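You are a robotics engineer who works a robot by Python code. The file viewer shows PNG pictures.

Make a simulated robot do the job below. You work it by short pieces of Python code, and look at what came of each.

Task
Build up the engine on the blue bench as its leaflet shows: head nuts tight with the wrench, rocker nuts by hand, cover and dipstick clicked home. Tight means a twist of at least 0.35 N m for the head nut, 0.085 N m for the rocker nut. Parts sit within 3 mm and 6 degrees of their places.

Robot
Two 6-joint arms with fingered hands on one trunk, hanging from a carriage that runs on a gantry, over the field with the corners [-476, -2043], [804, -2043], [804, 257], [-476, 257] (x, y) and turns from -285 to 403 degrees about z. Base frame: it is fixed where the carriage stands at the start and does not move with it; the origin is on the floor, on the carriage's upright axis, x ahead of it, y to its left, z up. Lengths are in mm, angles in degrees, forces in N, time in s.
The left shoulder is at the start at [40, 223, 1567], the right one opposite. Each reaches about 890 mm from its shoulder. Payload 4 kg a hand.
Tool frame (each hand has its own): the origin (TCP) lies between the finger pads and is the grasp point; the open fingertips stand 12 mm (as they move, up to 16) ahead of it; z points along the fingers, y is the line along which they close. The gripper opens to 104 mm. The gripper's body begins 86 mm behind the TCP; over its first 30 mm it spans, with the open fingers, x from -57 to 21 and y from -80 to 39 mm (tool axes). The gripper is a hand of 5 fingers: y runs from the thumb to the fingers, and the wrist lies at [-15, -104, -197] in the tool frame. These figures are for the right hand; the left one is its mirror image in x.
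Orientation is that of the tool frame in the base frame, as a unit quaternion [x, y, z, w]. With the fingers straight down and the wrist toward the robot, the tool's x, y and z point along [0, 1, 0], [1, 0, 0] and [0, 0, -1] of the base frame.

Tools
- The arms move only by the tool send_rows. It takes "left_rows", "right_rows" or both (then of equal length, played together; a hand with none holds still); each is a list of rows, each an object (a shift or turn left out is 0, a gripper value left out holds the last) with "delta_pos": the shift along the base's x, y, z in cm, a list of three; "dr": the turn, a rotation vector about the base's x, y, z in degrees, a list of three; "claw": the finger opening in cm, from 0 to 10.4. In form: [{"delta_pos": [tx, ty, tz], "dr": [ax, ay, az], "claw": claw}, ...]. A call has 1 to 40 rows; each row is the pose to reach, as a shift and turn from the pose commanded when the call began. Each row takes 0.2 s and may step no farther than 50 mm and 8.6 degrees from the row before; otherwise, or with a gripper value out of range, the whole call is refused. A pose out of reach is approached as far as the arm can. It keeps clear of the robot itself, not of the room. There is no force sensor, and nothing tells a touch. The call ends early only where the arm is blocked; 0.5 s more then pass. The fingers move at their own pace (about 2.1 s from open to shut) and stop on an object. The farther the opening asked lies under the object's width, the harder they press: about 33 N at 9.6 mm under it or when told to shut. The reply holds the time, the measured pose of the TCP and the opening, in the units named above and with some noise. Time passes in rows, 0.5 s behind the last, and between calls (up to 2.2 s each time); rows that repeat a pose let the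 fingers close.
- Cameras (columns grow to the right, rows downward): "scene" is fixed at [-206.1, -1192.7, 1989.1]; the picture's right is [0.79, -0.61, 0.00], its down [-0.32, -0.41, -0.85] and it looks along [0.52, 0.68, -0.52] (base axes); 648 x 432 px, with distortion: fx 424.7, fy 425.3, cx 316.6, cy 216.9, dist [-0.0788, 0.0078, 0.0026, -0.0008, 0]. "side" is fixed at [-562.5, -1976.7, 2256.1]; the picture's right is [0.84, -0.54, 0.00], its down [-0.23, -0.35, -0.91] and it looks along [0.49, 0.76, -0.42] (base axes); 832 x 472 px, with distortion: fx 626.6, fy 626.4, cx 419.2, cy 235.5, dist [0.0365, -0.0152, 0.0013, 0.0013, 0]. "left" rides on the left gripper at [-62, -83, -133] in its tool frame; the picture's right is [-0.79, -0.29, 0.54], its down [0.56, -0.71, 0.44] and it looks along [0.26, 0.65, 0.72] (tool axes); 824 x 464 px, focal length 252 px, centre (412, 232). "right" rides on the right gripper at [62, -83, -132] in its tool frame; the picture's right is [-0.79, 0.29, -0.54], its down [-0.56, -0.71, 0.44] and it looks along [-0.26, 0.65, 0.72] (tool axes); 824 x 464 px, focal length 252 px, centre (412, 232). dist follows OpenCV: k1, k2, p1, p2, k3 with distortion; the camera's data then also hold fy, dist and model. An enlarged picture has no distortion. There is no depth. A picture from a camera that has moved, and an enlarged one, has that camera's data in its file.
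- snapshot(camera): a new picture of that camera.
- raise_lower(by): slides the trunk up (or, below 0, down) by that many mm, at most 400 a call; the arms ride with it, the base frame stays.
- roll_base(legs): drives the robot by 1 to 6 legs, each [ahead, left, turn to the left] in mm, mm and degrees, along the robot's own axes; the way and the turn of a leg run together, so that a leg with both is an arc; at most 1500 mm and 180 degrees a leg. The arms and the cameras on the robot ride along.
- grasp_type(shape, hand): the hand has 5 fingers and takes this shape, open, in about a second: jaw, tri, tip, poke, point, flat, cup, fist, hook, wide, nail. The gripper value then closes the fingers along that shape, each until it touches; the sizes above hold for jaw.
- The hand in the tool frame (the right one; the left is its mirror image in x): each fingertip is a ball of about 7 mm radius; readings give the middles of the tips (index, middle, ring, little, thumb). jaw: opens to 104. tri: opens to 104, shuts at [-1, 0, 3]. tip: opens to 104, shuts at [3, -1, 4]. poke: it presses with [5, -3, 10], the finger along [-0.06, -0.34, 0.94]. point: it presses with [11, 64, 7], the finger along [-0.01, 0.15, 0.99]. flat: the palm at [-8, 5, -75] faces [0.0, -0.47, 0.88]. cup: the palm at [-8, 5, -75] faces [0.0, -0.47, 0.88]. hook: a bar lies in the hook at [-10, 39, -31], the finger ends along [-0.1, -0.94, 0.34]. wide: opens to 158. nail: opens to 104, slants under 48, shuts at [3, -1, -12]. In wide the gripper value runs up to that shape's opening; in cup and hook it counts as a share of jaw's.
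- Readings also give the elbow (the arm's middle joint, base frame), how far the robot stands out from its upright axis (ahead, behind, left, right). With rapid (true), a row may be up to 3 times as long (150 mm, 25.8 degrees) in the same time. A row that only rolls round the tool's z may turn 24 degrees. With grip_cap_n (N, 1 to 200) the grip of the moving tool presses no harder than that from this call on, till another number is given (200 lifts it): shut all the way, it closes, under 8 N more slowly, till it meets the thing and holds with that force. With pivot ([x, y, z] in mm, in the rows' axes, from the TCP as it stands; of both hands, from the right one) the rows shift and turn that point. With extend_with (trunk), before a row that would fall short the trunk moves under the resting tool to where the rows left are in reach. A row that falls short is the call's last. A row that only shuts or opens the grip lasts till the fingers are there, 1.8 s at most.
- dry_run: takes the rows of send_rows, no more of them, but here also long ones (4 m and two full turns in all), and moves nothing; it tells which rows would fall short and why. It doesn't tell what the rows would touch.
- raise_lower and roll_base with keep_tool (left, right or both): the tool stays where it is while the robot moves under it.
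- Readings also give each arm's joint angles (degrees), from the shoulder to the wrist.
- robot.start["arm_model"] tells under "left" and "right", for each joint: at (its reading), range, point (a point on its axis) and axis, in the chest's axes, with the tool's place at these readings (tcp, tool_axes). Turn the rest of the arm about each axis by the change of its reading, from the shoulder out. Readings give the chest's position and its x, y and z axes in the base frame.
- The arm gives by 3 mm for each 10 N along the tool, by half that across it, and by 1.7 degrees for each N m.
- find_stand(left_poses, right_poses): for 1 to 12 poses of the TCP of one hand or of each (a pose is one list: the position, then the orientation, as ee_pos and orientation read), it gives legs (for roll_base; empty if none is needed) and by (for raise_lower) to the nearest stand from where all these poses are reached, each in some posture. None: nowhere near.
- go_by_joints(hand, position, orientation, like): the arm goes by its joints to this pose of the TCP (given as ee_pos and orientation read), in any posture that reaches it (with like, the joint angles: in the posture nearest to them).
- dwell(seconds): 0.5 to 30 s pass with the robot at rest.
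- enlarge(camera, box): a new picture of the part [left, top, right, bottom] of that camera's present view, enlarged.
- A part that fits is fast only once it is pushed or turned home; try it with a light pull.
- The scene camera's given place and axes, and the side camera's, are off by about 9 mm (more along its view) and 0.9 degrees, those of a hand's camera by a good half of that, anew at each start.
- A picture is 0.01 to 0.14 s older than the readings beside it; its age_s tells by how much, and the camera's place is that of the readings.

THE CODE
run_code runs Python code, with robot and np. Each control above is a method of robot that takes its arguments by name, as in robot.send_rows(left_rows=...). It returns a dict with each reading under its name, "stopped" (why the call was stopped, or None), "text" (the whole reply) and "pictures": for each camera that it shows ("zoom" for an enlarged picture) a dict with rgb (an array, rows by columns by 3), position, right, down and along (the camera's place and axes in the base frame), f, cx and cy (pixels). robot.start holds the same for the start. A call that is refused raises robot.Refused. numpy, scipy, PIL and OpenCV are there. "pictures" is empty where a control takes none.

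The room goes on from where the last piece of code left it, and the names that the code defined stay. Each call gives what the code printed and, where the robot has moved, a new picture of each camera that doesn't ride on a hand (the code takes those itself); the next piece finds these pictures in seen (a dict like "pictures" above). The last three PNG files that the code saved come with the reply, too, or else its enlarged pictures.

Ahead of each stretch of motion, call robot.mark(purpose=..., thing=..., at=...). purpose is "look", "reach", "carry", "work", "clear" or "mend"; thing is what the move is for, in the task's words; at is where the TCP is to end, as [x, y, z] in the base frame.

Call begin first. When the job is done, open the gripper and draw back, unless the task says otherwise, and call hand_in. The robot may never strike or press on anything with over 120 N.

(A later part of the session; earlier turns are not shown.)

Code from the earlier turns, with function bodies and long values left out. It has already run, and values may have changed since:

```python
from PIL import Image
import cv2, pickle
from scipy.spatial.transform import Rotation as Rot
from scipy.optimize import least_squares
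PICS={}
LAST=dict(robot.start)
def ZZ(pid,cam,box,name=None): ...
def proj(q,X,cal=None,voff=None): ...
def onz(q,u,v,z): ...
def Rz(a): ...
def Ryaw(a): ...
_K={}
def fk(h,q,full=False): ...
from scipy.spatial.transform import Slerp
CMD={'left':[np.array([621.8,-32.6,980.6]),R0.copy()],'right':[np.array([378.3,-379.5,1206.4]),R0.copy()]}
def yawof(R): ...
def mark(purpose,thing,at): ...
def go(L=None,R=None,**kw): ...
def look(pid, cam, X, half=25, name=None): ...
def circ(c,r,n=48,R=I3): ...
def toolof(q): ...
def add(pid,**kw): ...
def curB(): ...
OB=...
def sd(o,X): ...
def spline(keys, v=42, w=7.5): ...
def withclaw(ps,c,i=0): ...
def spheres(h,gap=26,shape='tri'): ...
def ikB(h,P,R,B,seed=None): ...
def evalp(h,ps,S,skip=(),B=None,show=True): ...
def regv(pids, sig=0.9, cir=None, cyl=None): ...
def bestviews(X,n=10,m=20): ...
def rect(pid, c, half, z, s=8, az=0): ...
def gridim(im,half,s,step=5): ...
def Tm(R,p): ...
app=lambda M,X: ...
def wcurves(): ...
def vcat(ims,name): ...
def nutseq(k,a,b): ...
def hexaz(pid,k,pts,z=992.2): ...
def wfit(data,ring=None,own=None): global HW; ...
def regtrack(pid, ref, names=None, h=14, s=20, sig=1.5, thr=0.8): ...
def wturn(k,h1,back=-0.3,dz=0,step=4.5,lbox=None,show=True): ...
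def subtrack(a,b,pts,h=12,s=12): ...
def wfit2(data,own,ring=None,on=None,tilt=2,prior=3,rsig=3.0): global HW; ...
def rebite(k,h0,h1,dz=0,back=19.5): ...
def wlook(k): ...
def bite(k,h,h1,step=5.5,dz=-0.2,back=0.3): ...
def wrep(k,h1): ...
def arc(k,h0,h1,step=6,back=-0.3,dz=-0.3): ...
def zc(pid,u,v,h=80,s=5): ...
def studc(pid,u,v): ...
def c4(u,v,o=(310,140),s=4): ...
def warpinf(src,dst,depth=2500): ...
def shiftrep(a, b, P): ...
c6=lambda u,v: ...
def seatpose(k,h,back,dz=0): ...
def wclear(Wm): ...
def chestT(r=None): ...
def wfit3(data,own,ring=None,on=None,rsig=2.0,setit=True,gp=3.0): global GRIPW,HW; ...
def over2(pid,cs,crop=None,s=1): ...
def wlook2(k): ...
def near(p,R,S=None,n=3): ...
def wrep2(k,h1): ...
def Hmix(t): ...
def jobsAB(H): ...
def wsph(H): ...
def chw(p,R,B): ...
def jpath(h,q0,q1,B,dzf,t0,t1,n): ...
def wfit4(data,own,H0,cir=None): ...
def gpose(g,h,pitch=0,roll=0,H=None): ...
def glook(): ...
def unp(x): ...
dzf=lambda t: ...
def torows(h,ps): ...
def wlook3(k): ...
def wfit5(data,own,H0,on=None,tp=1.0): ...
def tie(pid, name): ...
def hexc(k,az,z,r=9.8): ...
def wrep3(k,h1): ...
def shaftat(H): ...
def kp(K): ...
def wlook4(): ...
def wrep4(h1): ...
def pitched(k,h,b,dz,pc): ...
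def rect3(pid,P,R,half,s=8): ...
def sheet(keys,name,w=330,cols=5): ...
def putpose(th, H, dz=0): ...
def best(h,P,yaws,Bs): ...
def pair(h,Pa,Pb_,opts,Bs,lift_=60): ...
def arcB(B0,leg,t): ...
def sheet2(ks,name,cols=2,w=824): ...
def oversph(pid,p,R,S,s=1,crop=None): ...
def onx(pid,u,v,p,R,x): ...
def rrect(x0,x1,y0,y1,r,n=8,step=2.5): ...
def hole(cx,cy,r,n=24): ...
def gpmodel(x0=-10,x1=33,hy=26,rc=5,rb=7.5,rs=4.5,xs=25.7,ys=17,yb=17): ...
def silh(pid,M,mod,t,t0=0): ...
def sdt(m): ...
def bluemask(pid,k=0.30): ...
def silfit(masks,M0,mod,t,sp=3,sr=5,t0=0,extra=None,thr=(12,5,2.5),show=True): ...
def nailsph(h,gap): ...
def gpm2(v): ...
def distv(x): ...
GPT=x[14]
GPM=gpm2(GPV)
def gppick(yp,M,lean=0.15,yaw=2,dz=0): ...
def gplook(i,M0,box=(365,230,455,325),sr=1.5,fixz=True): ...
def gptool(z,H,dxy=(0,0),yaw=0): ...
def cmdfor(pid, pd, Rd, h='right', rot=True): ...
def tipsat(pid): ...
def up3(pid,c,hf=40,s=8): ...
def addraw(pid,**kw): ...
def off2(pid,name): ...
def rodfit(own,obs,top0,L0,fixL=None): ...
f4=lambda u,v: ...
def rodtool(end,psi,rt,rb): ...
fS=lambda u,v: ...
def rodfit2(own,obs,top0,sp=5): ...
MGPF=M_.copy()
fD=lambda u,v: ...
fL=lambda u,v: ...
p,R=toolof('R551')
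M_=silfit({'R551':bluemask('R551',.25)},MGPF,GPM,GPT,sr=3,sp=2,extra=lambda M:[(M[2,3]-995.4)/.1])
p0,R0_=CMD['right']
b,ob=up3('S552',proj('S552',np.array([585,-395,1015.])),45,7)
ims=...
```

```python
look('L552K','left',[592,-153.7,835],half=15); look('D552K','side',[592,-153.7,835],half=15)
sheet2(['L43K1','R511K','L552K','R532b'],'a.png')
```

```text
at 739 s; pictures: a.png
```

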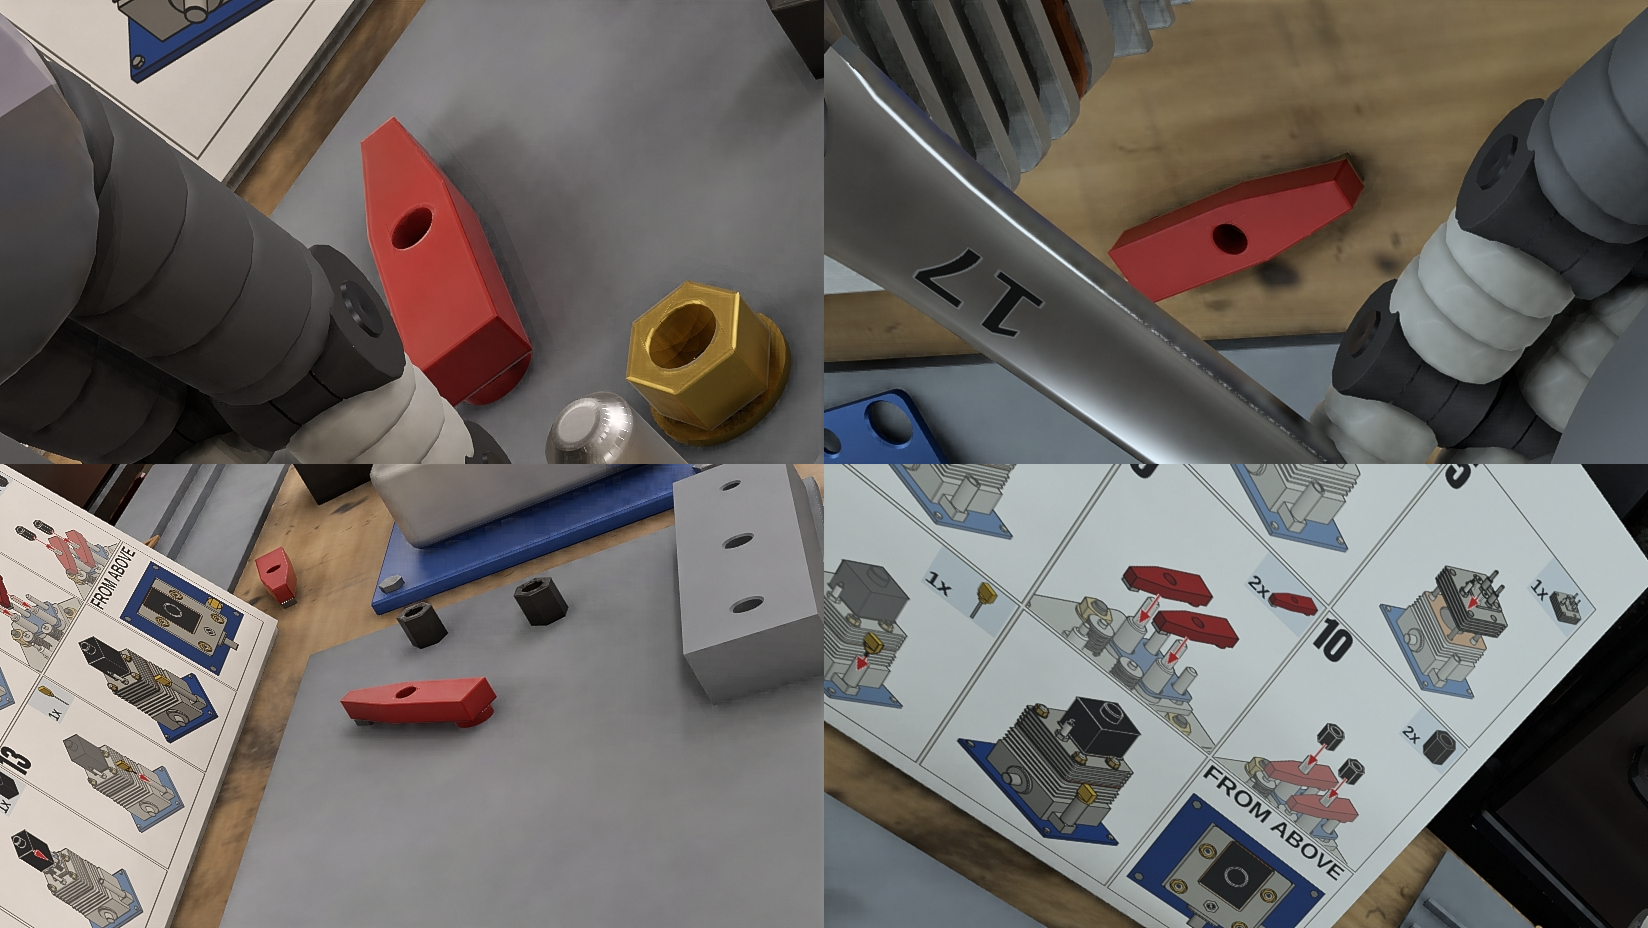

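```python
def rkpts(T=10,a=33,b=33,w=8.5,wt=4):
    d={'h':(0,0,0)}
    for s,n in((1,'1'),(-1,'2')):
        for z,m in((0,'t'),(-T,'b')): d['w'+n+m]=(a,s*w,z); d['t'+n+m]=(-b,s*wt,z); d['m'+n+m]=(-6,s*w,z)
    return {k:np.array(v,float) for k,v in d.items()}
dat={'R515K':dict(w2t=(133,327),w1t=(207,352),w1b=(244,331),t2t=(310,96),t1t=(341,107),t2b=(346,85),t1b=(374,97),h=(249,218)),
     'L43K1':dict(w1t=(497,316),w1b=(531,349),w2b=(452,406),t1t=(394,117),t2t=(361,143),h=(412,228))}
def res(x):
    M=Tm(cv2.Rodrigues(x[3:6])[0]@Rz(150),np.array([592,-153.7,840])+x[:3]); P=rkpts(*x[6:11]); o=[x[11:17]/.7]
    for i,(pid,d) in enumerate(dat.items()):
        for k,uv in d.items(): o.append((proj(pid,app(M,P[k])+x[11+3*i:14+3*i])-np.array(uv)-.5)/1.)
    return np.concatenate(o)
s=least_squares(res,np.r_[np.zeros(6),10,33,33,8.5,4,np.zeros(6)],loss='soft_l1'); x=s.x; print(x.round(2),s.fun.round(1))
MK1=Tm(cv2.Rodrigues(x[3:6])[0]@Rz(150),np.array([592,-153.7,840])+x[:3]); print(MK1.round(3))
RKP=rkpts(*x[6:11])
def rkcurves(P=None,cup=(26,7,4.5),pad=(3.,)):
    P=P or RKP; ln=lambda a,b:np.linspace(P[a],P[b],14); o=[]
    for m in'tb':
        ring=['w1','m1','t1','t2','m2','w2','w1']; o+=[ln(a+m,b+m) for a,b in zip(ring[:-1],ring[1:])]
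    o+=[np.linspace(P[a+'t'],P[a+'b'],5) for a in('w1','w2','t1','t2')]; T=-P['w1b'][2]
    return o+[circ(np.zeros(3),4.4,24),circ(np.array([cup[0],0,-T-cup[2]]),cup[1],24)]
cs=[app(MK1,c) for c in rkcurves()]
c=proj('L552K',MK1[:3,3]).astype(int)
vcat([np.hstack([over2('R515K',cs),over2('L43K1',cs)]),np.hstack([over2('L552K',cs,(c[0]-103,c[1]-58,c[0]+103,c[1]+58),4),over2('L552K',[],(c[0]-103,c[1]-58,c[0]+103,c[1]+58),4)])],'a.png')
```

```text
[-0.14 -0.79  0.86  0.   -0.    0.   10.23 32.64 32.58  8.29  3.85 -0.18  0.1   0.38  0.18 -0.1  -0.38] [-0.3  0.1  0.5  0.3 -0.1 -0.5  1.3 -0.5 -0.4 -1.4 -1.1  0.9  0.2 -0.1  1.1  0.9 -3.1 -0.2 -0.2 -0.5  0.5  0.6 -0.7 -2.3  2.   0.3 -0.2  2.7 -1.1  0.3  0.3
 -0.3  0.2 -0.3]
[[  -0.87   -0.5    -0.    591.86]
 [   0.5    -0.87   -0.   -154.49]
 [   0.     -0.      1.    840.86]
 [   0.      0.      0.      1.  ]]
at 739 s; pictures: a.png
```

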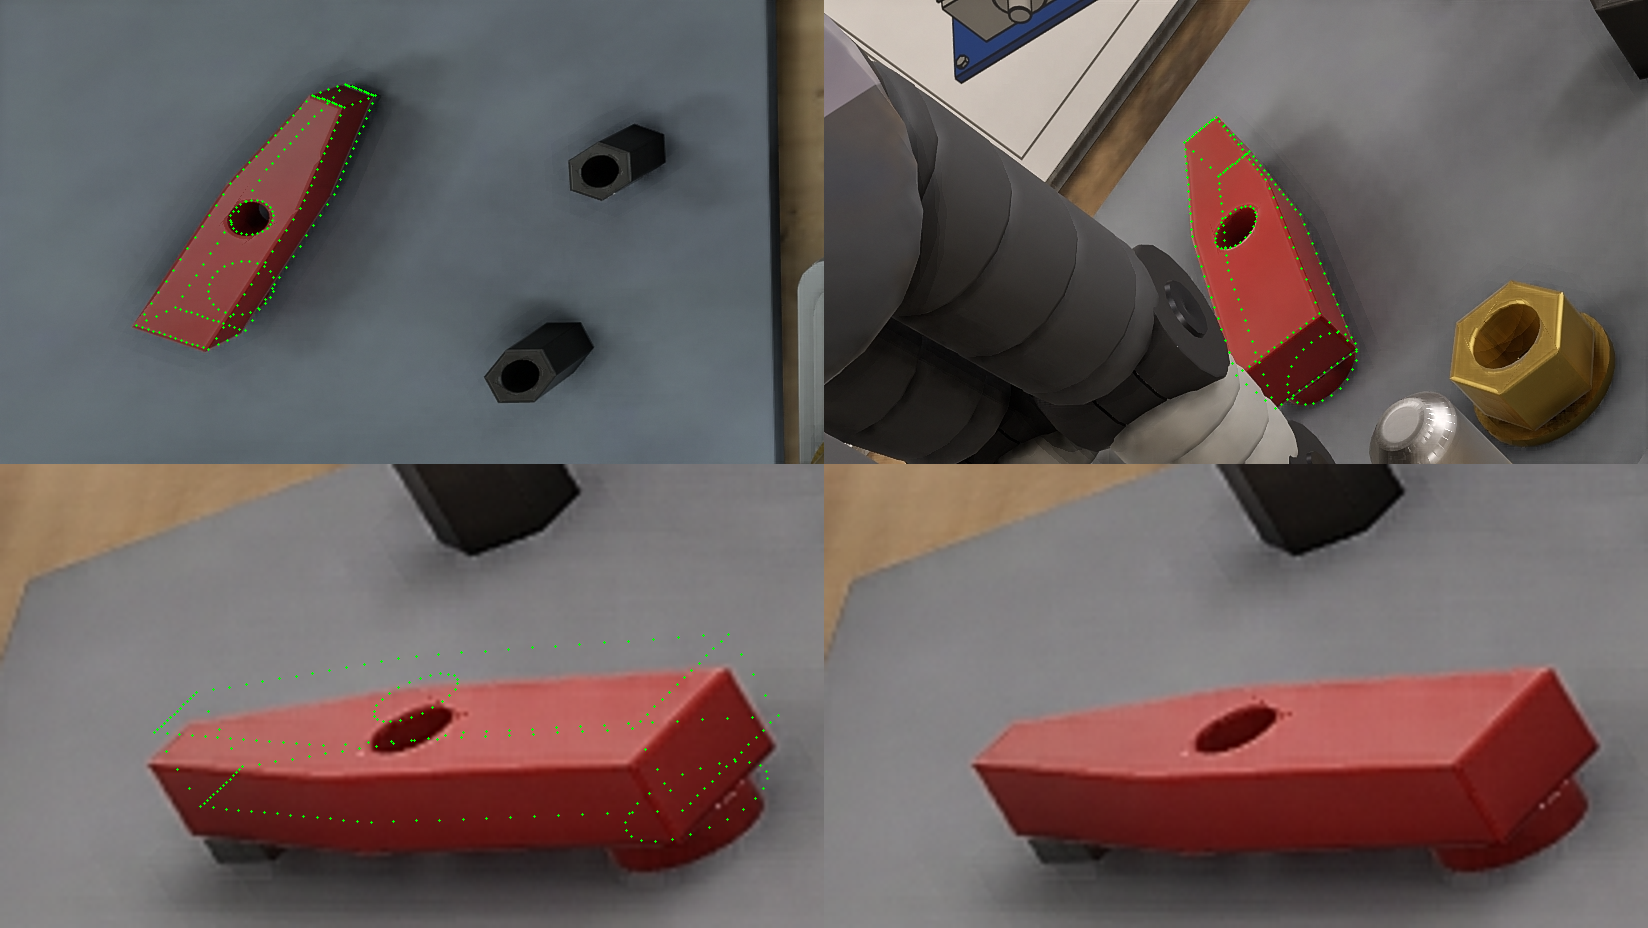

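```python
q=np.array(LAST['right_joint angles']); p,r,pts,axs=fk('right',q,True); B0=curB()
print(np.round([chw(x,np.eye(3),B0)[0] for x in pts],0),LAST['right_elbow'],_K['right'][7], LAST['trunk travel left (down, up)'] if 'trunk travel left (down, up)' in LAST else '')
```

```text
[[ 153.  -71. 1515.]
 [ 153. -141. 1515.]
 [ 190. -201. 1440.]
 [ 303. -342. 1277.]
 [ 392. -388. 1250.]
 [ 576. -498. 1206.]
 [ 587. -463. 1164.]] [302.9, -343.1, 1276.1] [[ -66.  170.]
 [ -23.  147.]
 [   0.    0.]
 [   2.  144.]
 [-164.  164.]
 [-115.  115.]
 [-172.  172.]] [-688.0, 112.0]
at 739 s; pictures: none, as the robot has not moved
```

```python
def armclear(h,q,B,skip=('bench',)):
    p,r,pts,axs=fk(h,np.array(q,float),True); W=np.array([chw(x,np.eye(3),B)[0] for x in pts])
    X=np.r_[np.linspace(W[1],W[3],8),np.linspace(W[3],W[5],10)]; rr=np.r_[np.full(8,58),np.linspace(58,45,10)]
    d={k:(sd(o,X)-rr).min() for k,o in OB.items() if k not in skip}; k=min(d,key=d.get); return round(float(d[k]),0),k
MK2=Tm(Rz(-74.5),[695.7,-385.0,834.6])
def rkend(M,flip=False,lean=0,dz=0):
    R=Ryaw(np.degrees(np.arctan2(M[1,0],M[0,0]))+(180 if flip else 0))@Rot.from_euler('y',lean,degrees=True).as_matrix()
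    return app(M,np.array([0,0,-3.8+dz]))-R@[0,0,3.5],R
S78=spheres('right',76); S78t=spheres('right',76,'tip')
for k in('K1',): OB.pop(k,None)
for fl,le in((0,0),(0,5),(0,-5),(0,10),(0,-10),(1,0),(1,10),(1,-10)):
    p,R=rkend(MK2,fl,le); print(fl,le,R[:,2].round(2),[o for o in near(p,R,S78t if fl else S78,4) if o[1]!='bench'][:3])
    for B in ([114,80,0,1516],[114,80,0,1440],[114,80,0,1400],[160,40,0,1480],[72,-137,13,1476]):
        m,q=ikB('right',p,R,B); print('    ',B,m,q,armclear('right',q,B) if q is not None else '')
```

```text
0 0 [ 0.  0. -1.] [(7.6, 'leaflet', [62.0, -83.0, -133.0], [733.0, -288.0, 967.0]), (14.7, 'engine', [-45.0, -25.0, -108.0], [646.0, -373.0, 942.0]), (34.2, 'block', [-15.0, -55.0, -137.0], [667.0, -336.0, 971.0])]
     [114, 80, 0, 1516] -99 None 
     [114, 80, 0, 1440] -99 None 
     [114, 80, 0, 1400] 17.3 [ 35.   9.   0.  32. -33. -58.  85.] (34.0, 'engine')
     [160, 40, 0, 1480] 8.0 [ 31.   5.   0.  23. -42. -49.  99.] (40.0, 'engine')
     [72, -137, 13, 1476] -99 None 
0 5 [ 0.08  0.02 -1.  ] [(3.8, 'engine', [-15.0, -55.0, -137.0], [655.0, -339.0, 969.0]), (10.4, 'leaflet', [0.0, -45.0, 4.0], [684.0, -341.0, 831.0]), (22.7, 'block', [-15.0, -55.0, -137.0], [655.0, -339.0, 969.0])]
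     [114, 80, 0, 1516] -99 None 
     [114, 80, 0, 1440] 3.2 [ 37.   9.   0.  18. -38. -44.  97.] (21.0, 'engine')
     [114, 80, 0, 1400] 24.8 [ 30.  10.   0.  40. -30. -57.  86.] (19.0, 'engine')
     [160, 40, 0, 1480] 16.3 [ 26.   6.   0.  31. -40. -48.  99.] (25.0, 'engine')
     [72, -137, 13, 1476] -4.0 [ 38.   1.   0.  11. -47. -52. 120.] (29.0, 'engine')
0 -5 [-0.08 -0.02 -1.  ] [(-5.1, 'leaflet', [62.0, -83.0, -133.0], [745.0, -285.0, 961.0]), (24.2, 'engine', [-45.0, -25.0, -108.0], [655.0, -370.0, 946.0]), (44.6, 'block', [-45.0, -25.0, -108.0], [655.0, -370.0, 946.0])]
     [114, 80, 0, 1516] -99 None 
     [114, 80, 0, 1440] -99 None 
     [114, 80, 0, 1400] 5.8 [ 41.   8.   0.  21. -36. -58.  86.] (48.0, 'engine')
     [160, 40, 0, 1480] -99 None 
     [72, -137, 13, 1476] -99 None 
0 10 [ 0.17  0.05 -0.98] [(-7.7, 'engine', [-15.0, -55.0, -137.0], [643.0, -342.0, 967.0]), (10.4, 'leaflet', [0.0, -45.0, 4.0], [684.0, -341.0, 831.0]), (12.2, 'block', [-15.0, -55.0, -137.0], [643.0, -342.0, 967.0])]
     [114, 80, 0, 1516] -99 None 
     [114, 80, 0, 1440] 13.0 [ 32.  10.   0.  28. -35. -44.  96.] (16.0, 'engine')
     [114, 80, 0, 1400] 27.3 [ 27.  10.   0.  45. -28. -54.  88.] (16.0, 'engine')
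     [160, 40, 0, 1480] 21.7 [ 22.   6.   0.  37. -39. -45. 101.] (19.0, 'engine')
     [72, -137, 13, 1476] 9.0 [ 30.   1.   0.  24. -47. -53. 119.] (15.0, 'engine')
0 -10 [-0.17 -0.05 -0.98] [(-17.8, 'leaflet', [62.0, -83.0, -133.0], [755.0, -282.0, 954.0]), (34.0, 'engine', [-45.0, -25.0, -108.0], [665.0, -368.0, 948.0]), (51.7, 'block', [-45.0, -25.0, -108.0], [665.0, -368.0, 948.0])]
     [114, 80, 0, 1516] -99 None 
     [114, 80, 0, 1440] -99 None 
     [114, 80, 0, 1400] -99 None 
     [160, 40, 0, 1480] -99 None 
     [72, -137, 13, 1476] -99 None 
1 0 [ 0.  0. -1.] [(11.4, 'leaflet', [-48.0, 27.0, -84.0], [735.0, -346.0, 918.0]), (27.2, 'engine', [62.0, -83.0, -133.0], [658.0, -482.0, 967.0]), (56.6, 'block', [62.0, -83.0, -133.0], [658.0, -482.0, 967.0])]
     [114, 80, 0, 1516] -99 None 
     [114, 80, 0, 1440] -99 None 
     [114, 80, 0, 1400] -99 None 
     [160, 40, 0, 1480] -99 None 
     [72, -137, 13, 1476] -99 None 
1 10 [-0.17 -0.05 -0.98] [(7.2, 'leaflet', [-48.0, 27.0, -84.0], [749.0, -342.0, 909.0]), (48.1, 'engine', [62.0, -83.0, -133.0], [682.0, -475.0, 976.0]), (68.8, 'cover', [0.0, -50.0, -15.0], [712.0, -433.0, 849.0])]
     [114, 80, 0, 1516] -99 None 
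     [114, 80, 0, 1440] -99 None 
     [114, 80, 0, 1400] -99 None 
     [160, 40, 0, 1480] -99 None 
     [72, -137, 13, 1476] -99 None 
1 -10 [ 0.17  0.05 -0.98] [(12.6, 'engine', [62.0, -83.0, -133.0], [636.0, -488.0, 954.0]), (12.7, 'leaflet', [5.0, 46.0, 4.0], [679.0, -342.0, 829.0]), (47.5, 'nC', [62.0, -83.0, -133.0], [636.0, -488.0, 954.0])]
     [114, 80, 0, 1516] -99 None 
     [114, 80, 0, 1440] -99 None 
     [114, 80, 0, 1400] -99 None 
     [160, 40, 0, 1480] -99 None 
     [72, -137, 13, 1476] -99 None
at 739 s; pictures: none, as the robot has not moved
```

```python
def rkacross(M,xr=15,dz=0):
    R=Ryaw(np.degrees(np.arctan2(M[1,0],M[0,0]))-90); return app(M,np.array([xr,0,-3.8+dz]))-R@[-1,0,3.5],R
pk,Rk=rkacross(MK1); print(pk,yawof(Rk),ikB('right',pk,Rk,curB()),near(pk,Rk,spheres('right',29),3))
MT2=Tm(np.eye(3),[567.8,-414.6,1029.6]); MT1=Tm(np.eye(3),[567.8,-380.7,1029.6])
pp,Rp=rkacross(MT2); print(pp,yawof(Rp),ikB('right',pp,Rp,curB()),ikB('right',pp+[0,0,45],Rp,curB()),near(pp,Rp,spheres('right',26),4))
p0,R0_=CMD['right']
keys=[(p0,R0_),(p0+[0,1,22],R0_),(p0+[2,14,52],R0_),(np.array([598,-300,1060.]),R0_),(np.array([588,-205,980.]),Rk),(pk+[1,-4,60],Rk),(pk+[0,0,32],Rk)]
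rowsR=spline(keys,v=36,w=6)+[(pk+[0,0,23],Rk,None)]; rowsR=withclaw(rowsR,29,3)
o=evalp('right',rowsR,spheres('right',22))
```

```text
[ 577.99 -146.5   840.58] 60.08667518865704 (np.float64(21.0), array([ 14.,   6.,   0.,  60.,  44., -61., -78.])) [(3.6, 'bench', [8.0, 22.0, 4.0], [582.0, -123.0, 837.0]), (31.2, 'B1', [0.0, -31.0, -15.0], [562.0, -174.0, 856.0]), (48.5, 'engine', [-15.0, -104.0, -197.0], [539.0, -244.0, 1038.0])]
[ 583.8 -414.6 1029.3] -89.99999999999999 (np.float64(20.5), array([ 14.,  16.,   0.,  78., -22., -91.,  86.])) (np.float64(13.4), array([ 15.,  17.,   0.,  85., -20., -98.,  82.])) [(4.0, 'rs1', [0.0, -30.0, -15.0], [584.0, -384.0, 1044.0]), (8.9, 'pd1', [0.0, -20.0, 4.0], [584.0, -394.0, 1026.0]), (9.0, 'pd2', [-9.0, 20.0, 4.0], [575.0, -435.0, 1025.0]), (9.2, 'rod1', [0.0, -20.0, 4.0], [584.0, -394.0, 1026.0])]
[ 593. -377. 1052.] 72 m 19 step 10 (np.float64(12.7), 'rs1') [ 23.  39.   0.  68.  76. -92. -83.]
[ 596. -354. 1069.] 72 m 19 step 8 (np.float64(22.6), 'rs1') [ 21.  39.   0.  75.  77. -92. -77.]
[ 598. -320. 1064.] 72 m 20 step 5 (np.float64(40.7), 'rs1') [ 19.  36.   0.  81.  74. -91. -73.]
[ 598. -287. 1055.] 71 m 21 step 5 (np.float64(61.6), 'rs1') [ 16.  32.   0.  85.  70. -90. -69.]
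[ 596. -259. 1037.] 67 m 24 step 6 (np.float64(70.3), 'engine') [ 13.  28.   0.  89.  64. -87. -65.]
[ 592. -234. 1013.] 64 m 27 step 6 (np.float64(78.2), 'engine') [ 11.  23.   0.  90.  57. -84. -63.]
[ 589. -212.  988.] 61 m 30 step 7 (np.float64(90.4), 'engine') [  9.  18.   0.  90.  51. -81. -61.]
[ 586. -189.  962.] 60 m 28 step 5 (np.float64(91.2), 'rs1') [  9.  14.   0.  87.  46. -78. -62.]
[ 582. -168.  936.] 60 m 24 step 4 (np.float64(88.3), 'rs1') [  8.  10.   0.  84.  43. -75. -65.]
[ 579. -152.  906.] 60 m 22 step 6 (np.float64(69.2), 'bench') [  9.   7.   0.  78.  41. -71. -68.]
[ 578. -147.  873.] 60 m 21 step 8 (np.float64(35.6), 'bench') [ 11.   6.   0.  70.  42. -66. -73.]
[ 578. -147.  864.] 60 m 21 step 3 (np.float64(26.6), 'bench') [ 11.   6.   0.  67.  42. -65. -74.]
min margin 19.0 max step 10 min clear 12.7
at 739 s; pictures: none, as the robot has not moved
```

```python
mark('reach','rocker',pk)
go(R=rowsR,cap=12); print(LAST['right_fingertips'])
ZZ('R553','right',[330,225,480,335]); look('L553','left',[585,-150,840],half=15)
cs=[app(MK1,c) for c in rkcurves()]
Image.fromarray(np.hstack([over2('R553',cs),PICS['R553']['rgb']])).save('a.png')
```

```text
right t 741.7 pos [ 577.9 -148.2  862. ] yaw 60.3 err [-0.09 -1.7  -1.58] [0.17 0.19 0.26] gap 27.8 q [12, 6, 0, 66, 43, -65, -75]
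[[7.2, 21.5, 3.9], [-9.9, 20.5, 5.0], [-26.4, -6.5, -54.7], [-41.6, -9.8, -62.6], [0.2, -21.8, 3.2]]
at 742 s; pictures: scene, side, a.png
```

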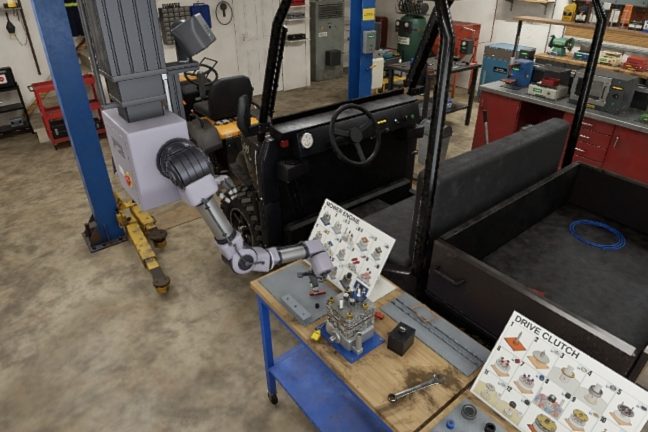

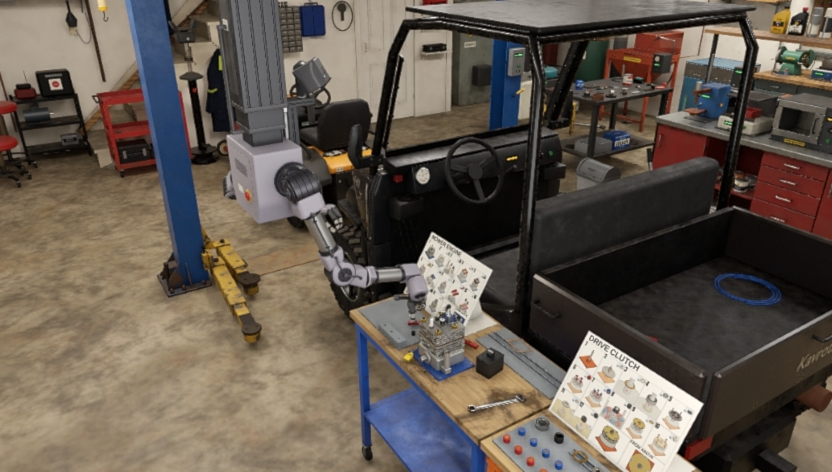

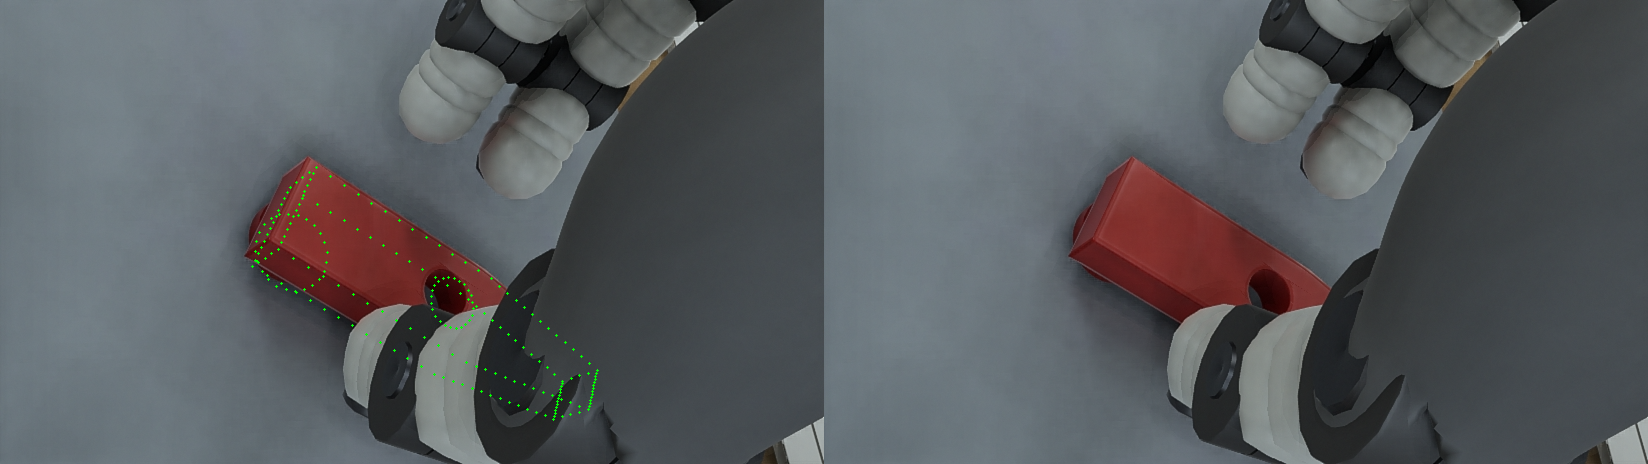

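```python
def rkfit(dat,M0,sp=(3,3,3),sr=(8,8,8),offs=None,extra=None):
    def T(x): return Tm(cv2.Rodrigues(x[3:6])[0]@M0[:3,:3],M0[:3,3]+x[:3])
    def res(x):
        M=T(x); o=[x[:3]/np.array(sp),x[3:]/np.radians(sr)]
        for pid,d in dat.items():
            for k,uv in d.items(): o.append((proj(pid,app(M,RKP[k]))+(offs or {}).get(pid,0)-np.array(uv)-.5)/(1.2 if pid[0]=='R' else .6))
        if extra: o.append(extra(M))
        return np.concatenate(o)
    s=least_squares(res,np.zeros(6),x_scale=[1,1,1,.02,.02,.02],loss='soft_l1'); M=T(s.x)
    print('hole',M[:3,3].round(1),'az %.1f'%np.degrees(np.arctan2(M[1,0],M[0,0])),'pitch %.1f roll %.1f'%tuple(np.degrees(np.arcsin(M[2,:2]))),'res',s.fun[6:].round(1)); return M
M_=rkfit({'R553':dict(w2t=(309,157),w1t=(268,236),w1b=(245,257),h=(446,293))},Tm(MK1[:3,:3],[*MK1[:2,3],840.5]),sp=(3,3,.2),sr=(.3,.3,3))
pk,Rk=rkacross(M_); c=cmdfor('R553',pk,Rk,rot=False)[0]+[0,-0.5,-0.8]; p0=CMD['right'][0]; print(c-p0)
go(R=[(np.r_[c[:2],p0[2]-8],Rk,None),(c+[0,0,5],Rk,None),(c,Rk,None)],cap=12)
ZZ('R554','right',[330,225,480,335],'a.png')
```

```text
hole [ 590.8 -152.8  840.5] az 149.6 pitch -0.0 roll -0.1 res [-0.2  0.2  2.1  1.3 -0.  -1.6 -1.5 -0. ]
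[ -0.98   2.57 -24.11]
right t 742.6 pos [ 576.6 -145.6  839.9] yaw 59.7 err [-0.41 -1.67  0.43] [0.17 0.19 0.08] gap 27.8 q [14, 6, 0, 60, 44, -61, -78]
at 743 s; pictures: scene, side, a.png
```

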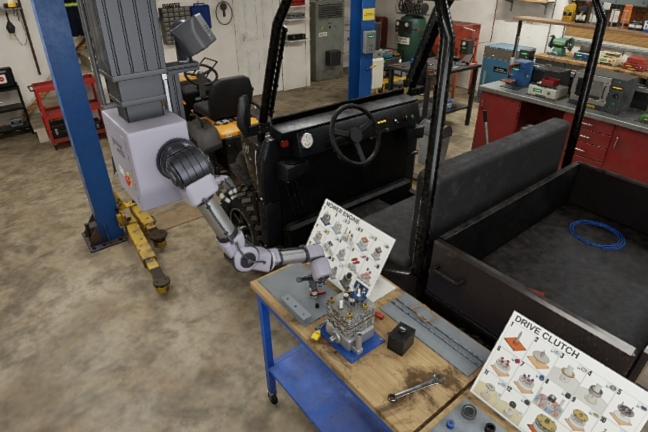

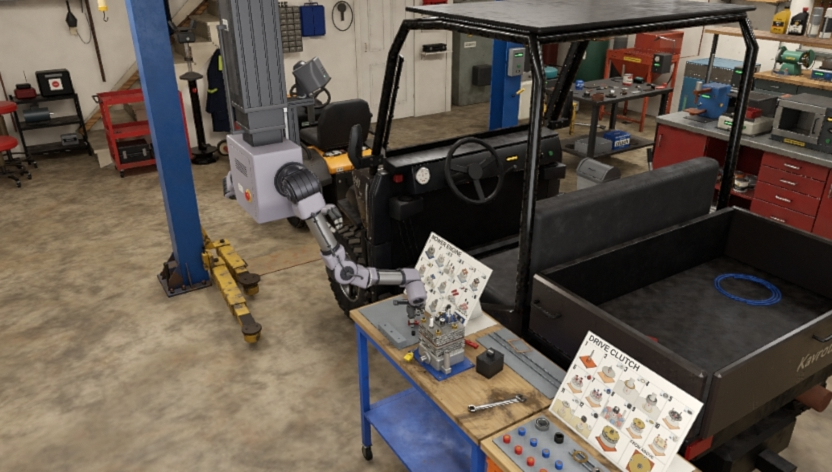

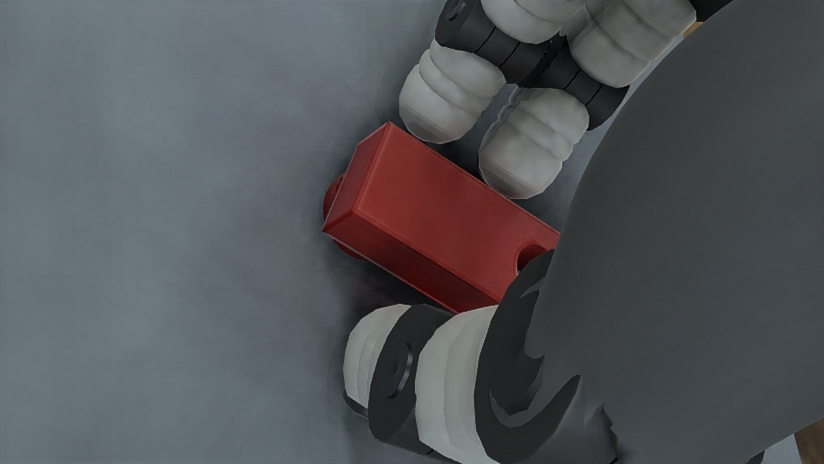

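```python
M2=rkfit({'R554':dict(w2t=(389,122),w1t=(353,208),w1b=(322,231),h=(538,267))},M_,sp=(3,3,.3),sr=(.3,.3,3))
p,R=toolof('R554'); tp=app(np.linalg.inv(M2),p+np.array(LAST['right_fingertips'])[[0,1,4]]@R.T); print(tp.round(1))
dy=(tp[0,1]+tp[1,1])/4+tp[2,1]/2; p0,R0_=CMD['right']; p1=p0-M2[:3,1]*dy
go(R=[(p1,R0_,22),(p1,R0_,0)],cap=12); print(LAST['right_fingertips'])
mark('carry','rocker',pp)
go(R=[(p1+[0,0,6],R0_,None),(p1+[0,-1,16],R0_,None),(p1+[0,-3,32],R0_,None)],cap=12); print(LAST['right_fingertips'])
ZZ('R555','right',[350,225,470,315],'a.png'); look('L555','left',[585,-150,872],half=15); look('D555','side',[585,-150,872],half=15); look('S555','scene',[585,-150,872],half=15)
cL=proj('L555',np.array([590,-153,865.])); 
def cropup(pid,c,hw,hh,s):
    o=(int(c[0]-hw),int(c[1]-hh)); I=Image.fromarray(PICS[pid]['rgb']).crop((o[0],o[1],o[0]+2*hw,o[1]+2*hh)); return np.array(I.resize((I.width*s,I.height*s),Image.BICUBIC)),np.array(o)
a,oL=cropup('L555',cL,120,70,5); b,oS=cropup('S555',proj('S555',np.array([590,-153,865.])),75,44,8); Image.fromarray(np.vstack([a,b])).save('b.png'); print(oL,oS)
```

```text
hole [ 591.4 -153.4  840.6] az 150.5 pitch -0.1 roll -0.1 res [-0.4 -0.3  0.7  1.   0.1 -1.  -0.4  0.3]
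[[ 23.9 -19.9  -3.6]
 [  6.9 -18.6  -4.9]
 [ 17.5  23.5  -2.9]]
right t 744.2 pos [ 577.8 -144.5  840.9] yaw 59.7 err [-0.27 -2.43  1.43] [0.06 0.22 0.08] gap 14.2 q [14, 6, 0, 60, 44, -61, -78]
[[7.1, 13.3, 4.6], [-10.1, 14.2, 4.5], [-26.5, -6.6, -60.0], [-41.9, -9.8, -65.1], [-0.1, -14.4, 2.3]]
right t 745.2 pos [ 580.3 -147.5  871. ] yaw 59.7 err [ 2.23 -2.43 -0.47] [0.06 0.22 0.08] gap 13.6 q [11, 6, 0, 70, 42, -66, -72]
[[7.1, 13.3, 4.6], [-10.1, 14.2, 4.5], [-27.3, -4.5, -64.8], [-42.8, -7.5, -69.8], [-0.1, -14.4, 2.3]]
[289 178] [256 177]
at 745 s; pictures: scene, side, a.png, b.png
```

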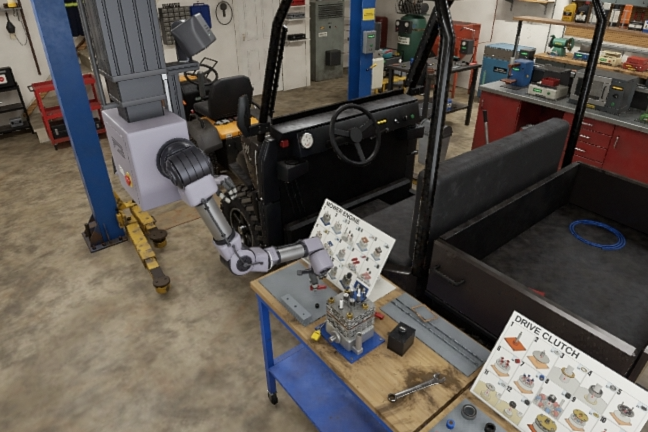

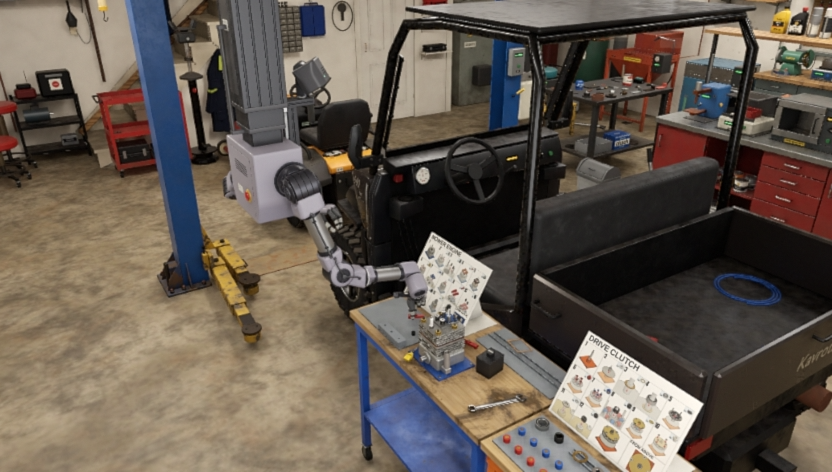

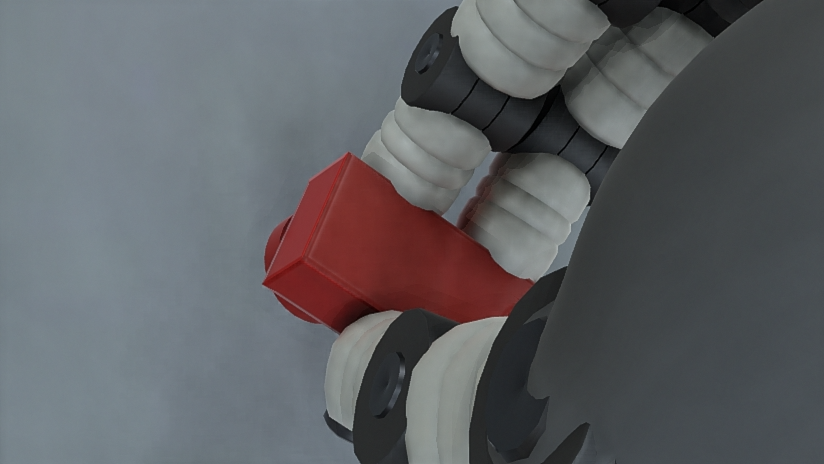

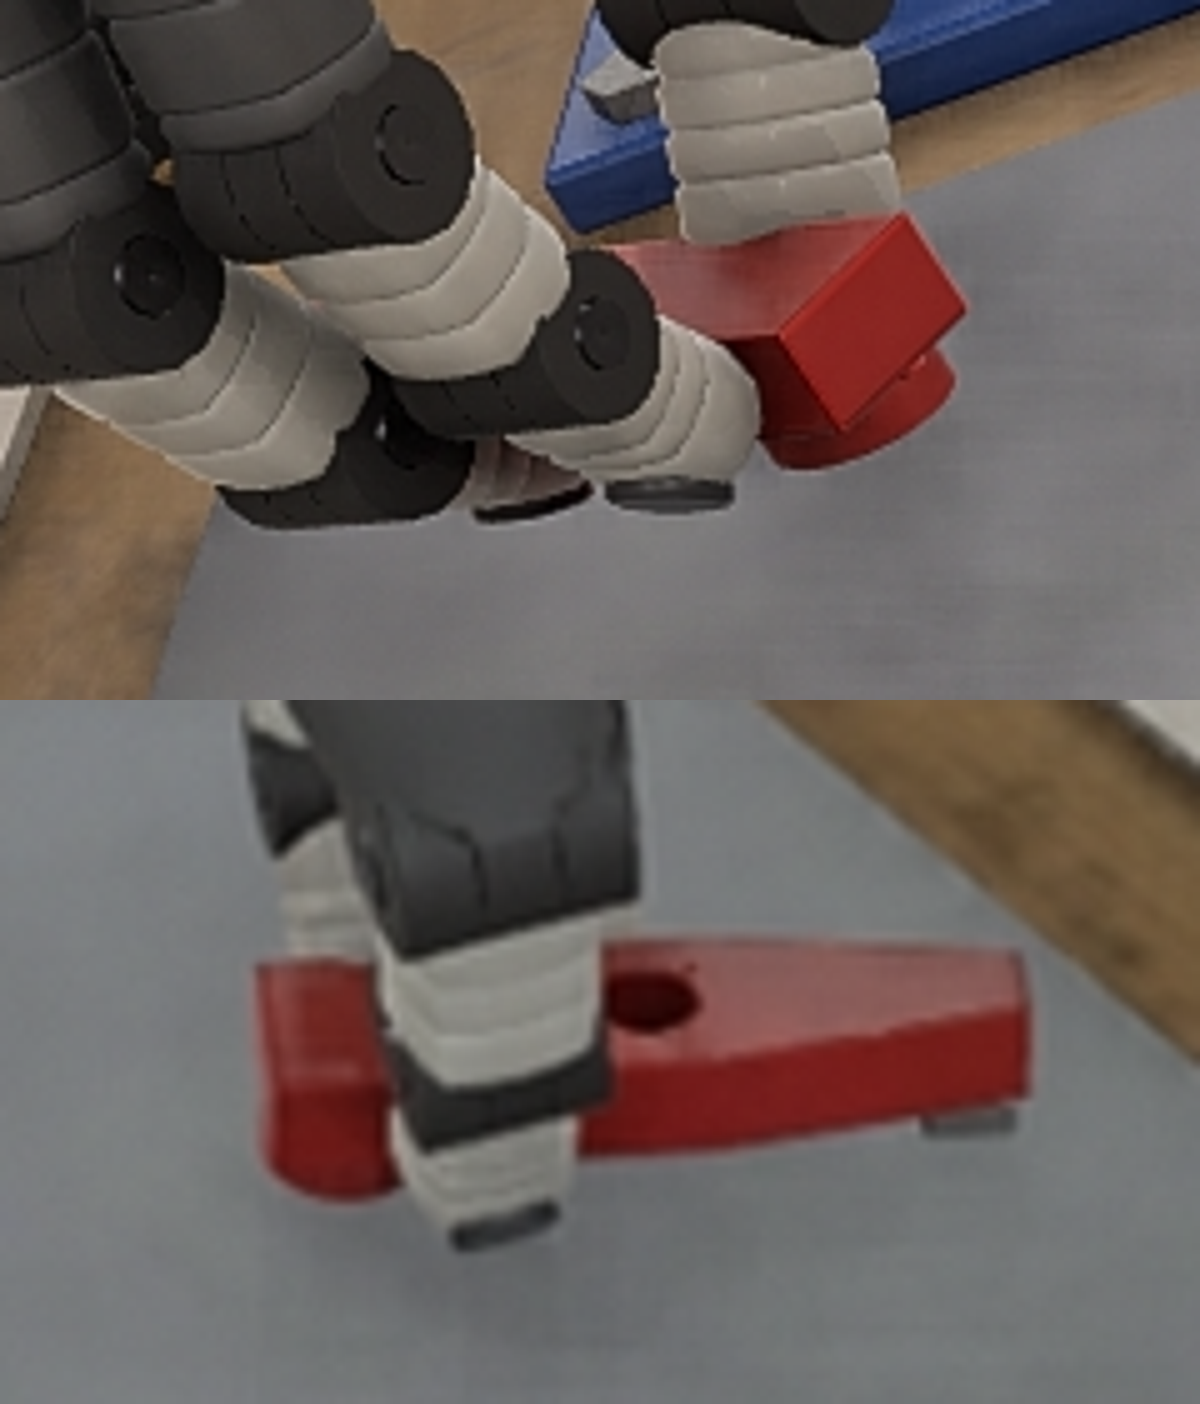

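```python
def rkfit2(dat,M0,free=(),sp=(3,3,3),sr=(10,10,10),extra=None):
    def T(x): return Tm(cv2.Rodrigues(x[3:6])[0]@M0[:3,:3],M0[:3,3]+x[:3])
    def res(x):
        M=T(x); o=[x[:3]/np.array(sp),x[3:6]/np.radians(sr)]
        for pid,d in dat.items():
            off=x[6+2*free.index(pid):8+2*free.index(pid)] if pid in free else 0
            for k,uv in d.items(): o.append((proj(pid,app(M,RKP[k]))+off-np.array(uv)-(.5 if pid[0]=='R' else 0))/(1.2 if pid[0]=='R' else .6))
        if extra: o.append(extra(M))
        return np.concatenate(o)
    s=least_squares(res,np.zeros(6+2*len(free)),x_scale=[1,1,1,.02,.02,.02]+[1]*(2*len(free)),loss='soft_l1'); M=T(s.x)
    print('hole',M[:3,3].round(1),'az %.1f'%np.degrees(np.arctan2(M[1,0],M[0,0])),'pitch %.1f roll %.1f'%tuple(np.degrees(np.arcsin(M[2,:2]))),'offs',s.x[6:].round(1),'res',s.fun[6:].round(1)); return M
fL=lambda u,v:oL+np.array([u,v])/5; fS=lambda u,v:oS+np.array([u,v-700])/8
p,R=toolof('R555'); TT=Tm(R,p); H0=np.linalg.inv(Tm(*toolof('R554')[::-1]))@M2
tips=p+np.array(LAST['right_fingertips'])[[0,1,4]]@R.T
mid=lambda M:[(lambda t:((t[0,1]+t[1,1])/4+t[2,1]/2)/.5)(app(np.linalg.inv(M),tips))]
Mh=rkfit2({'R555':dict(w2t=(349,152),w1t=(306,258),w1b=(262,284)),'L555':dict(w1t=fL(903,214),w1b=fL(966,308),w2t=fL(778,334),w2b=fL(843,430)),
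  'S555':dict(w2t=fS(258,965),w1t=fS(276,1085),t2t=fS(1018,952),t1t=fS(1029,1005),t1b=fS(1027,1097),h=fS(650,1000))},TT@H0,free=['L555','S555'],extra=mid)
HK=np.linalg.inv(TT)@Mh; print(HK.round(2),app(np.linalg.inv(Mh),tips).round(1))
def rktool(M,H): X=M@np.linalg.inv(H); return X[:3,3],X[:3,:3]
pH,RH=rktool(Tm(np.eye(3),[567.8,-414.6,1044.3+10+9]),HK); print(pH,yawof(RH),ikB('right',pH,RH,curB()))
Srk=np.r_[spheres('right',14),[[*app(HK,np.array([x,0,-7.])),8] for x in(-28,-14,0,14,26)]]
p0,R0_=CMD['right']; sl=lambda t:Rz((yawof(RH)-yawof(R0_))*t)@Slerp([0,1],Rot.from_matrix([R0_,Rz(yawof(R0_)-yawof(RH))@RH]))(t).as_matrix()
keys=[(p0,R0_),(p0+[2,-10,60],sl(.1)),(np.array([590,-215,1010.]),sl(.35)),(np.array([595,-300,1072.]),sl(.65)),(pH+[2,30,16],sl(.93)),(pH+[0,4,8],RH)]
rowsR=spline(keys,v=36,w=8)+[(pH+[0,1,2],RH,None),(pH,RH,None)]
o=evalp('right',rowsR,Srk)
```

```text
hole [ 593.6 -155.8  872.6] az 149.0 pitch 1.3 roll 1.7 offs [ 1.5  6.4 -0.9  1.1] res [ 0.1  0.4 -1.1 -0.4  1.  -0.1 -1.1 -1.3  0.4  0.8 -0.2 -0.7  0.8  1.   0.8 -0.1  1.1  0.1 -0.4 -0.5 -0.2 -0.  -0.4  0.4 -0.5  0.2 -0.2]
[[  1.     0.01  -0.02 -15.68]
 [  0.02  -1.     0.03  -0.57]
 [ -0.02  -0.03  -1.     0.17]
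 [  0.     0.     0.     1.  ]] [[ 22.9 -13.7  -4.5]
 [  5.7 -14.8  -4. ]
 [ 15.3  14.   -2.8]]
[ 583.48 -414.94 1063.18] -89.1386492765891 (np.float64(15.5), array([ 15.,  16.,   0.,  83., -23., -95.,  82.]))
[ 579. -149.  906.] 52 m 20 step 12 (np.float64(65.3), 'bench') [  6.   6.   0.  81.  38. -67. -60.]
[ 580. -156.  934.] 44 m 20 step 11 (np.float64(86.6), 'B2') [  3.   6.   0.  89.  34. -67. -49.]
[ 582. -165.  954.] 36 m 20 step 10 (np.float64(101.2), 'B2') [  1.   6.   0.  94.  29. -66. -40.]
[ 584. -177.  972.] 28 m 20 step 9 (np.float64(109.8), 'engine') [  0.   7.   0.  98.  25. -65. -30.]
[ 587. -191.  987.] 21 m 20 step 9 (np.float64(93.5), 'engine') [ -1.   7.   0. 101.  20. -65. -21.]
[ 589. -206. 1001.] 13 m 20 step 9 (np.float64(78.5), 'engine') [ -1.   7.   0. 103.  15. -65. -12.]
[ 590. -220. 1015.] 5 m 20 step 9 (np.float64(67.7), 'engine') [ -1.   7.   0. 104.   9. -65.  -3.]
[ 592. -234. 1029.] -3 m 21 step 8 (np.float64(61.8), 'engine') [ -1.   8.   0. 106.   4. -67.   5.]
[ 593. -249. 1042.] -11 m 21 step 8 (np.float64(60.9), 'sB') [ -1.   8.   0. 107.  -1. -69.  13.]
[ 594. -264. 1055.] -19 m 21 step 8 (np.float64(59.4), 'sB') [  0.   8.   0. 107.  -6. -72.  21.]
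[ 595. -279. 1065.] -26 m 22 step 7 (np.float64(53.9), 'rs1') [  2.   8.   0. 106. -10. -75.  28.]
[ 595. -295. 1071.] -34 m 22 step 7 (np.float64(44.1), 'rs1') [  3.   9.   0. 105. -13. -77.  35.]
[ 595. -310. 1073.] -42 m 23 step 7 (np.float64(35.3), 'rs1') [  4.   9.   0. 103. -17. -80.  42.]
[ 593. -325. 1076.] -50 m 24 step 7 (np.float64(28.9), 'rs1') [  6.  10.   0. 101. -20. -83.  49.]
[ 591. -341. 1077.] -58 m 25 step 7 (np.float64(25.4), 'rs1') [  7.  11.   0.  99. -22. -86.  56.]
[ 589. -357. 1078.] -66 m 22 step 6 (np.float64(22.2), 'rs1') [  9.  12.   0.  96. -23. -89.  62.]
[ 587. -373. 1079.] -73 m 19 step 6 (np.float64(20.2), 'rs1') [ 11.  13.   0.  93. -24. -92.  68.]
[ 585. -391. 1078.] -81 m 16 step 6 (np.float64(21.3), 'rs1') [ 13.  14.   0.  90. -24. -95.  75.]
[ 583. -411. 1071.] -89 m 14 step 7 (np.float64(12.3), 'rs2') [ 15.  16.   0.  84. -23. -97.  81.]
[ 583. -414. 1065.] -89 m 15 step 1 (np.float64(6.0), 'rs2') [ 15.  16.   0.  83. -23. -96.  82.]
[ 583. -415. 1063.] -89 m 16 step 0 (np.float64(3.9), 'rs2') [ 15.  16.   0.  83. -23. -95.  82.]
min margin 14.1 max step 12 min clear 3.9
at 745 s; pictures: none, as the robot has not moved
```

```python
go(R=rowsR,cap=12); print(LAST['right_fingertips'])
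ZZ('R556','right',[330,225,480,345]); ZZ('R556k','right',[350,225,470,315]); look('L556','left',[570,-410,1040],half=20); look('D556','side',[570,-410,1040],half=20); look('S556','scene',[570,-410,1040],half=20)
sheet2(['R556','R556k'],'a.png')
C=np.array([570,-410,1040.])
a,oL=cropup('L556',proj('L556',C),100,70,6); b,oS=cropup('S556',proj('S556',C),100,70,6); c,oD=cropup('D556',proj('D556',C),100,70,6)
Image.fromarray(a).save('b.png'); Image.fromarray(np.vstack([b,c])).save('c.png'); print(oL,oS,oD)
```

```text
right t 749.7 pos [ 583.  -417.  1062.1] yaw -89.2 err [-0.48 -2.06 -1.08] [ 0.19 -0.17 -0.04] gap 13.6 q [15, 16, 0, 83, -23, -95, 82]
[[7.1, 13.3, 4.6], [-10.1, 14.2, 4.5], [-26.8, -5.1, -66.1], [-43.4, -7.0, -70.7], [-0.1, -14.4, 2.3]]
[312 161] [221 143] [316 167]
at 750 s; pictures: scene, side, a.png, b.png, c.png
```

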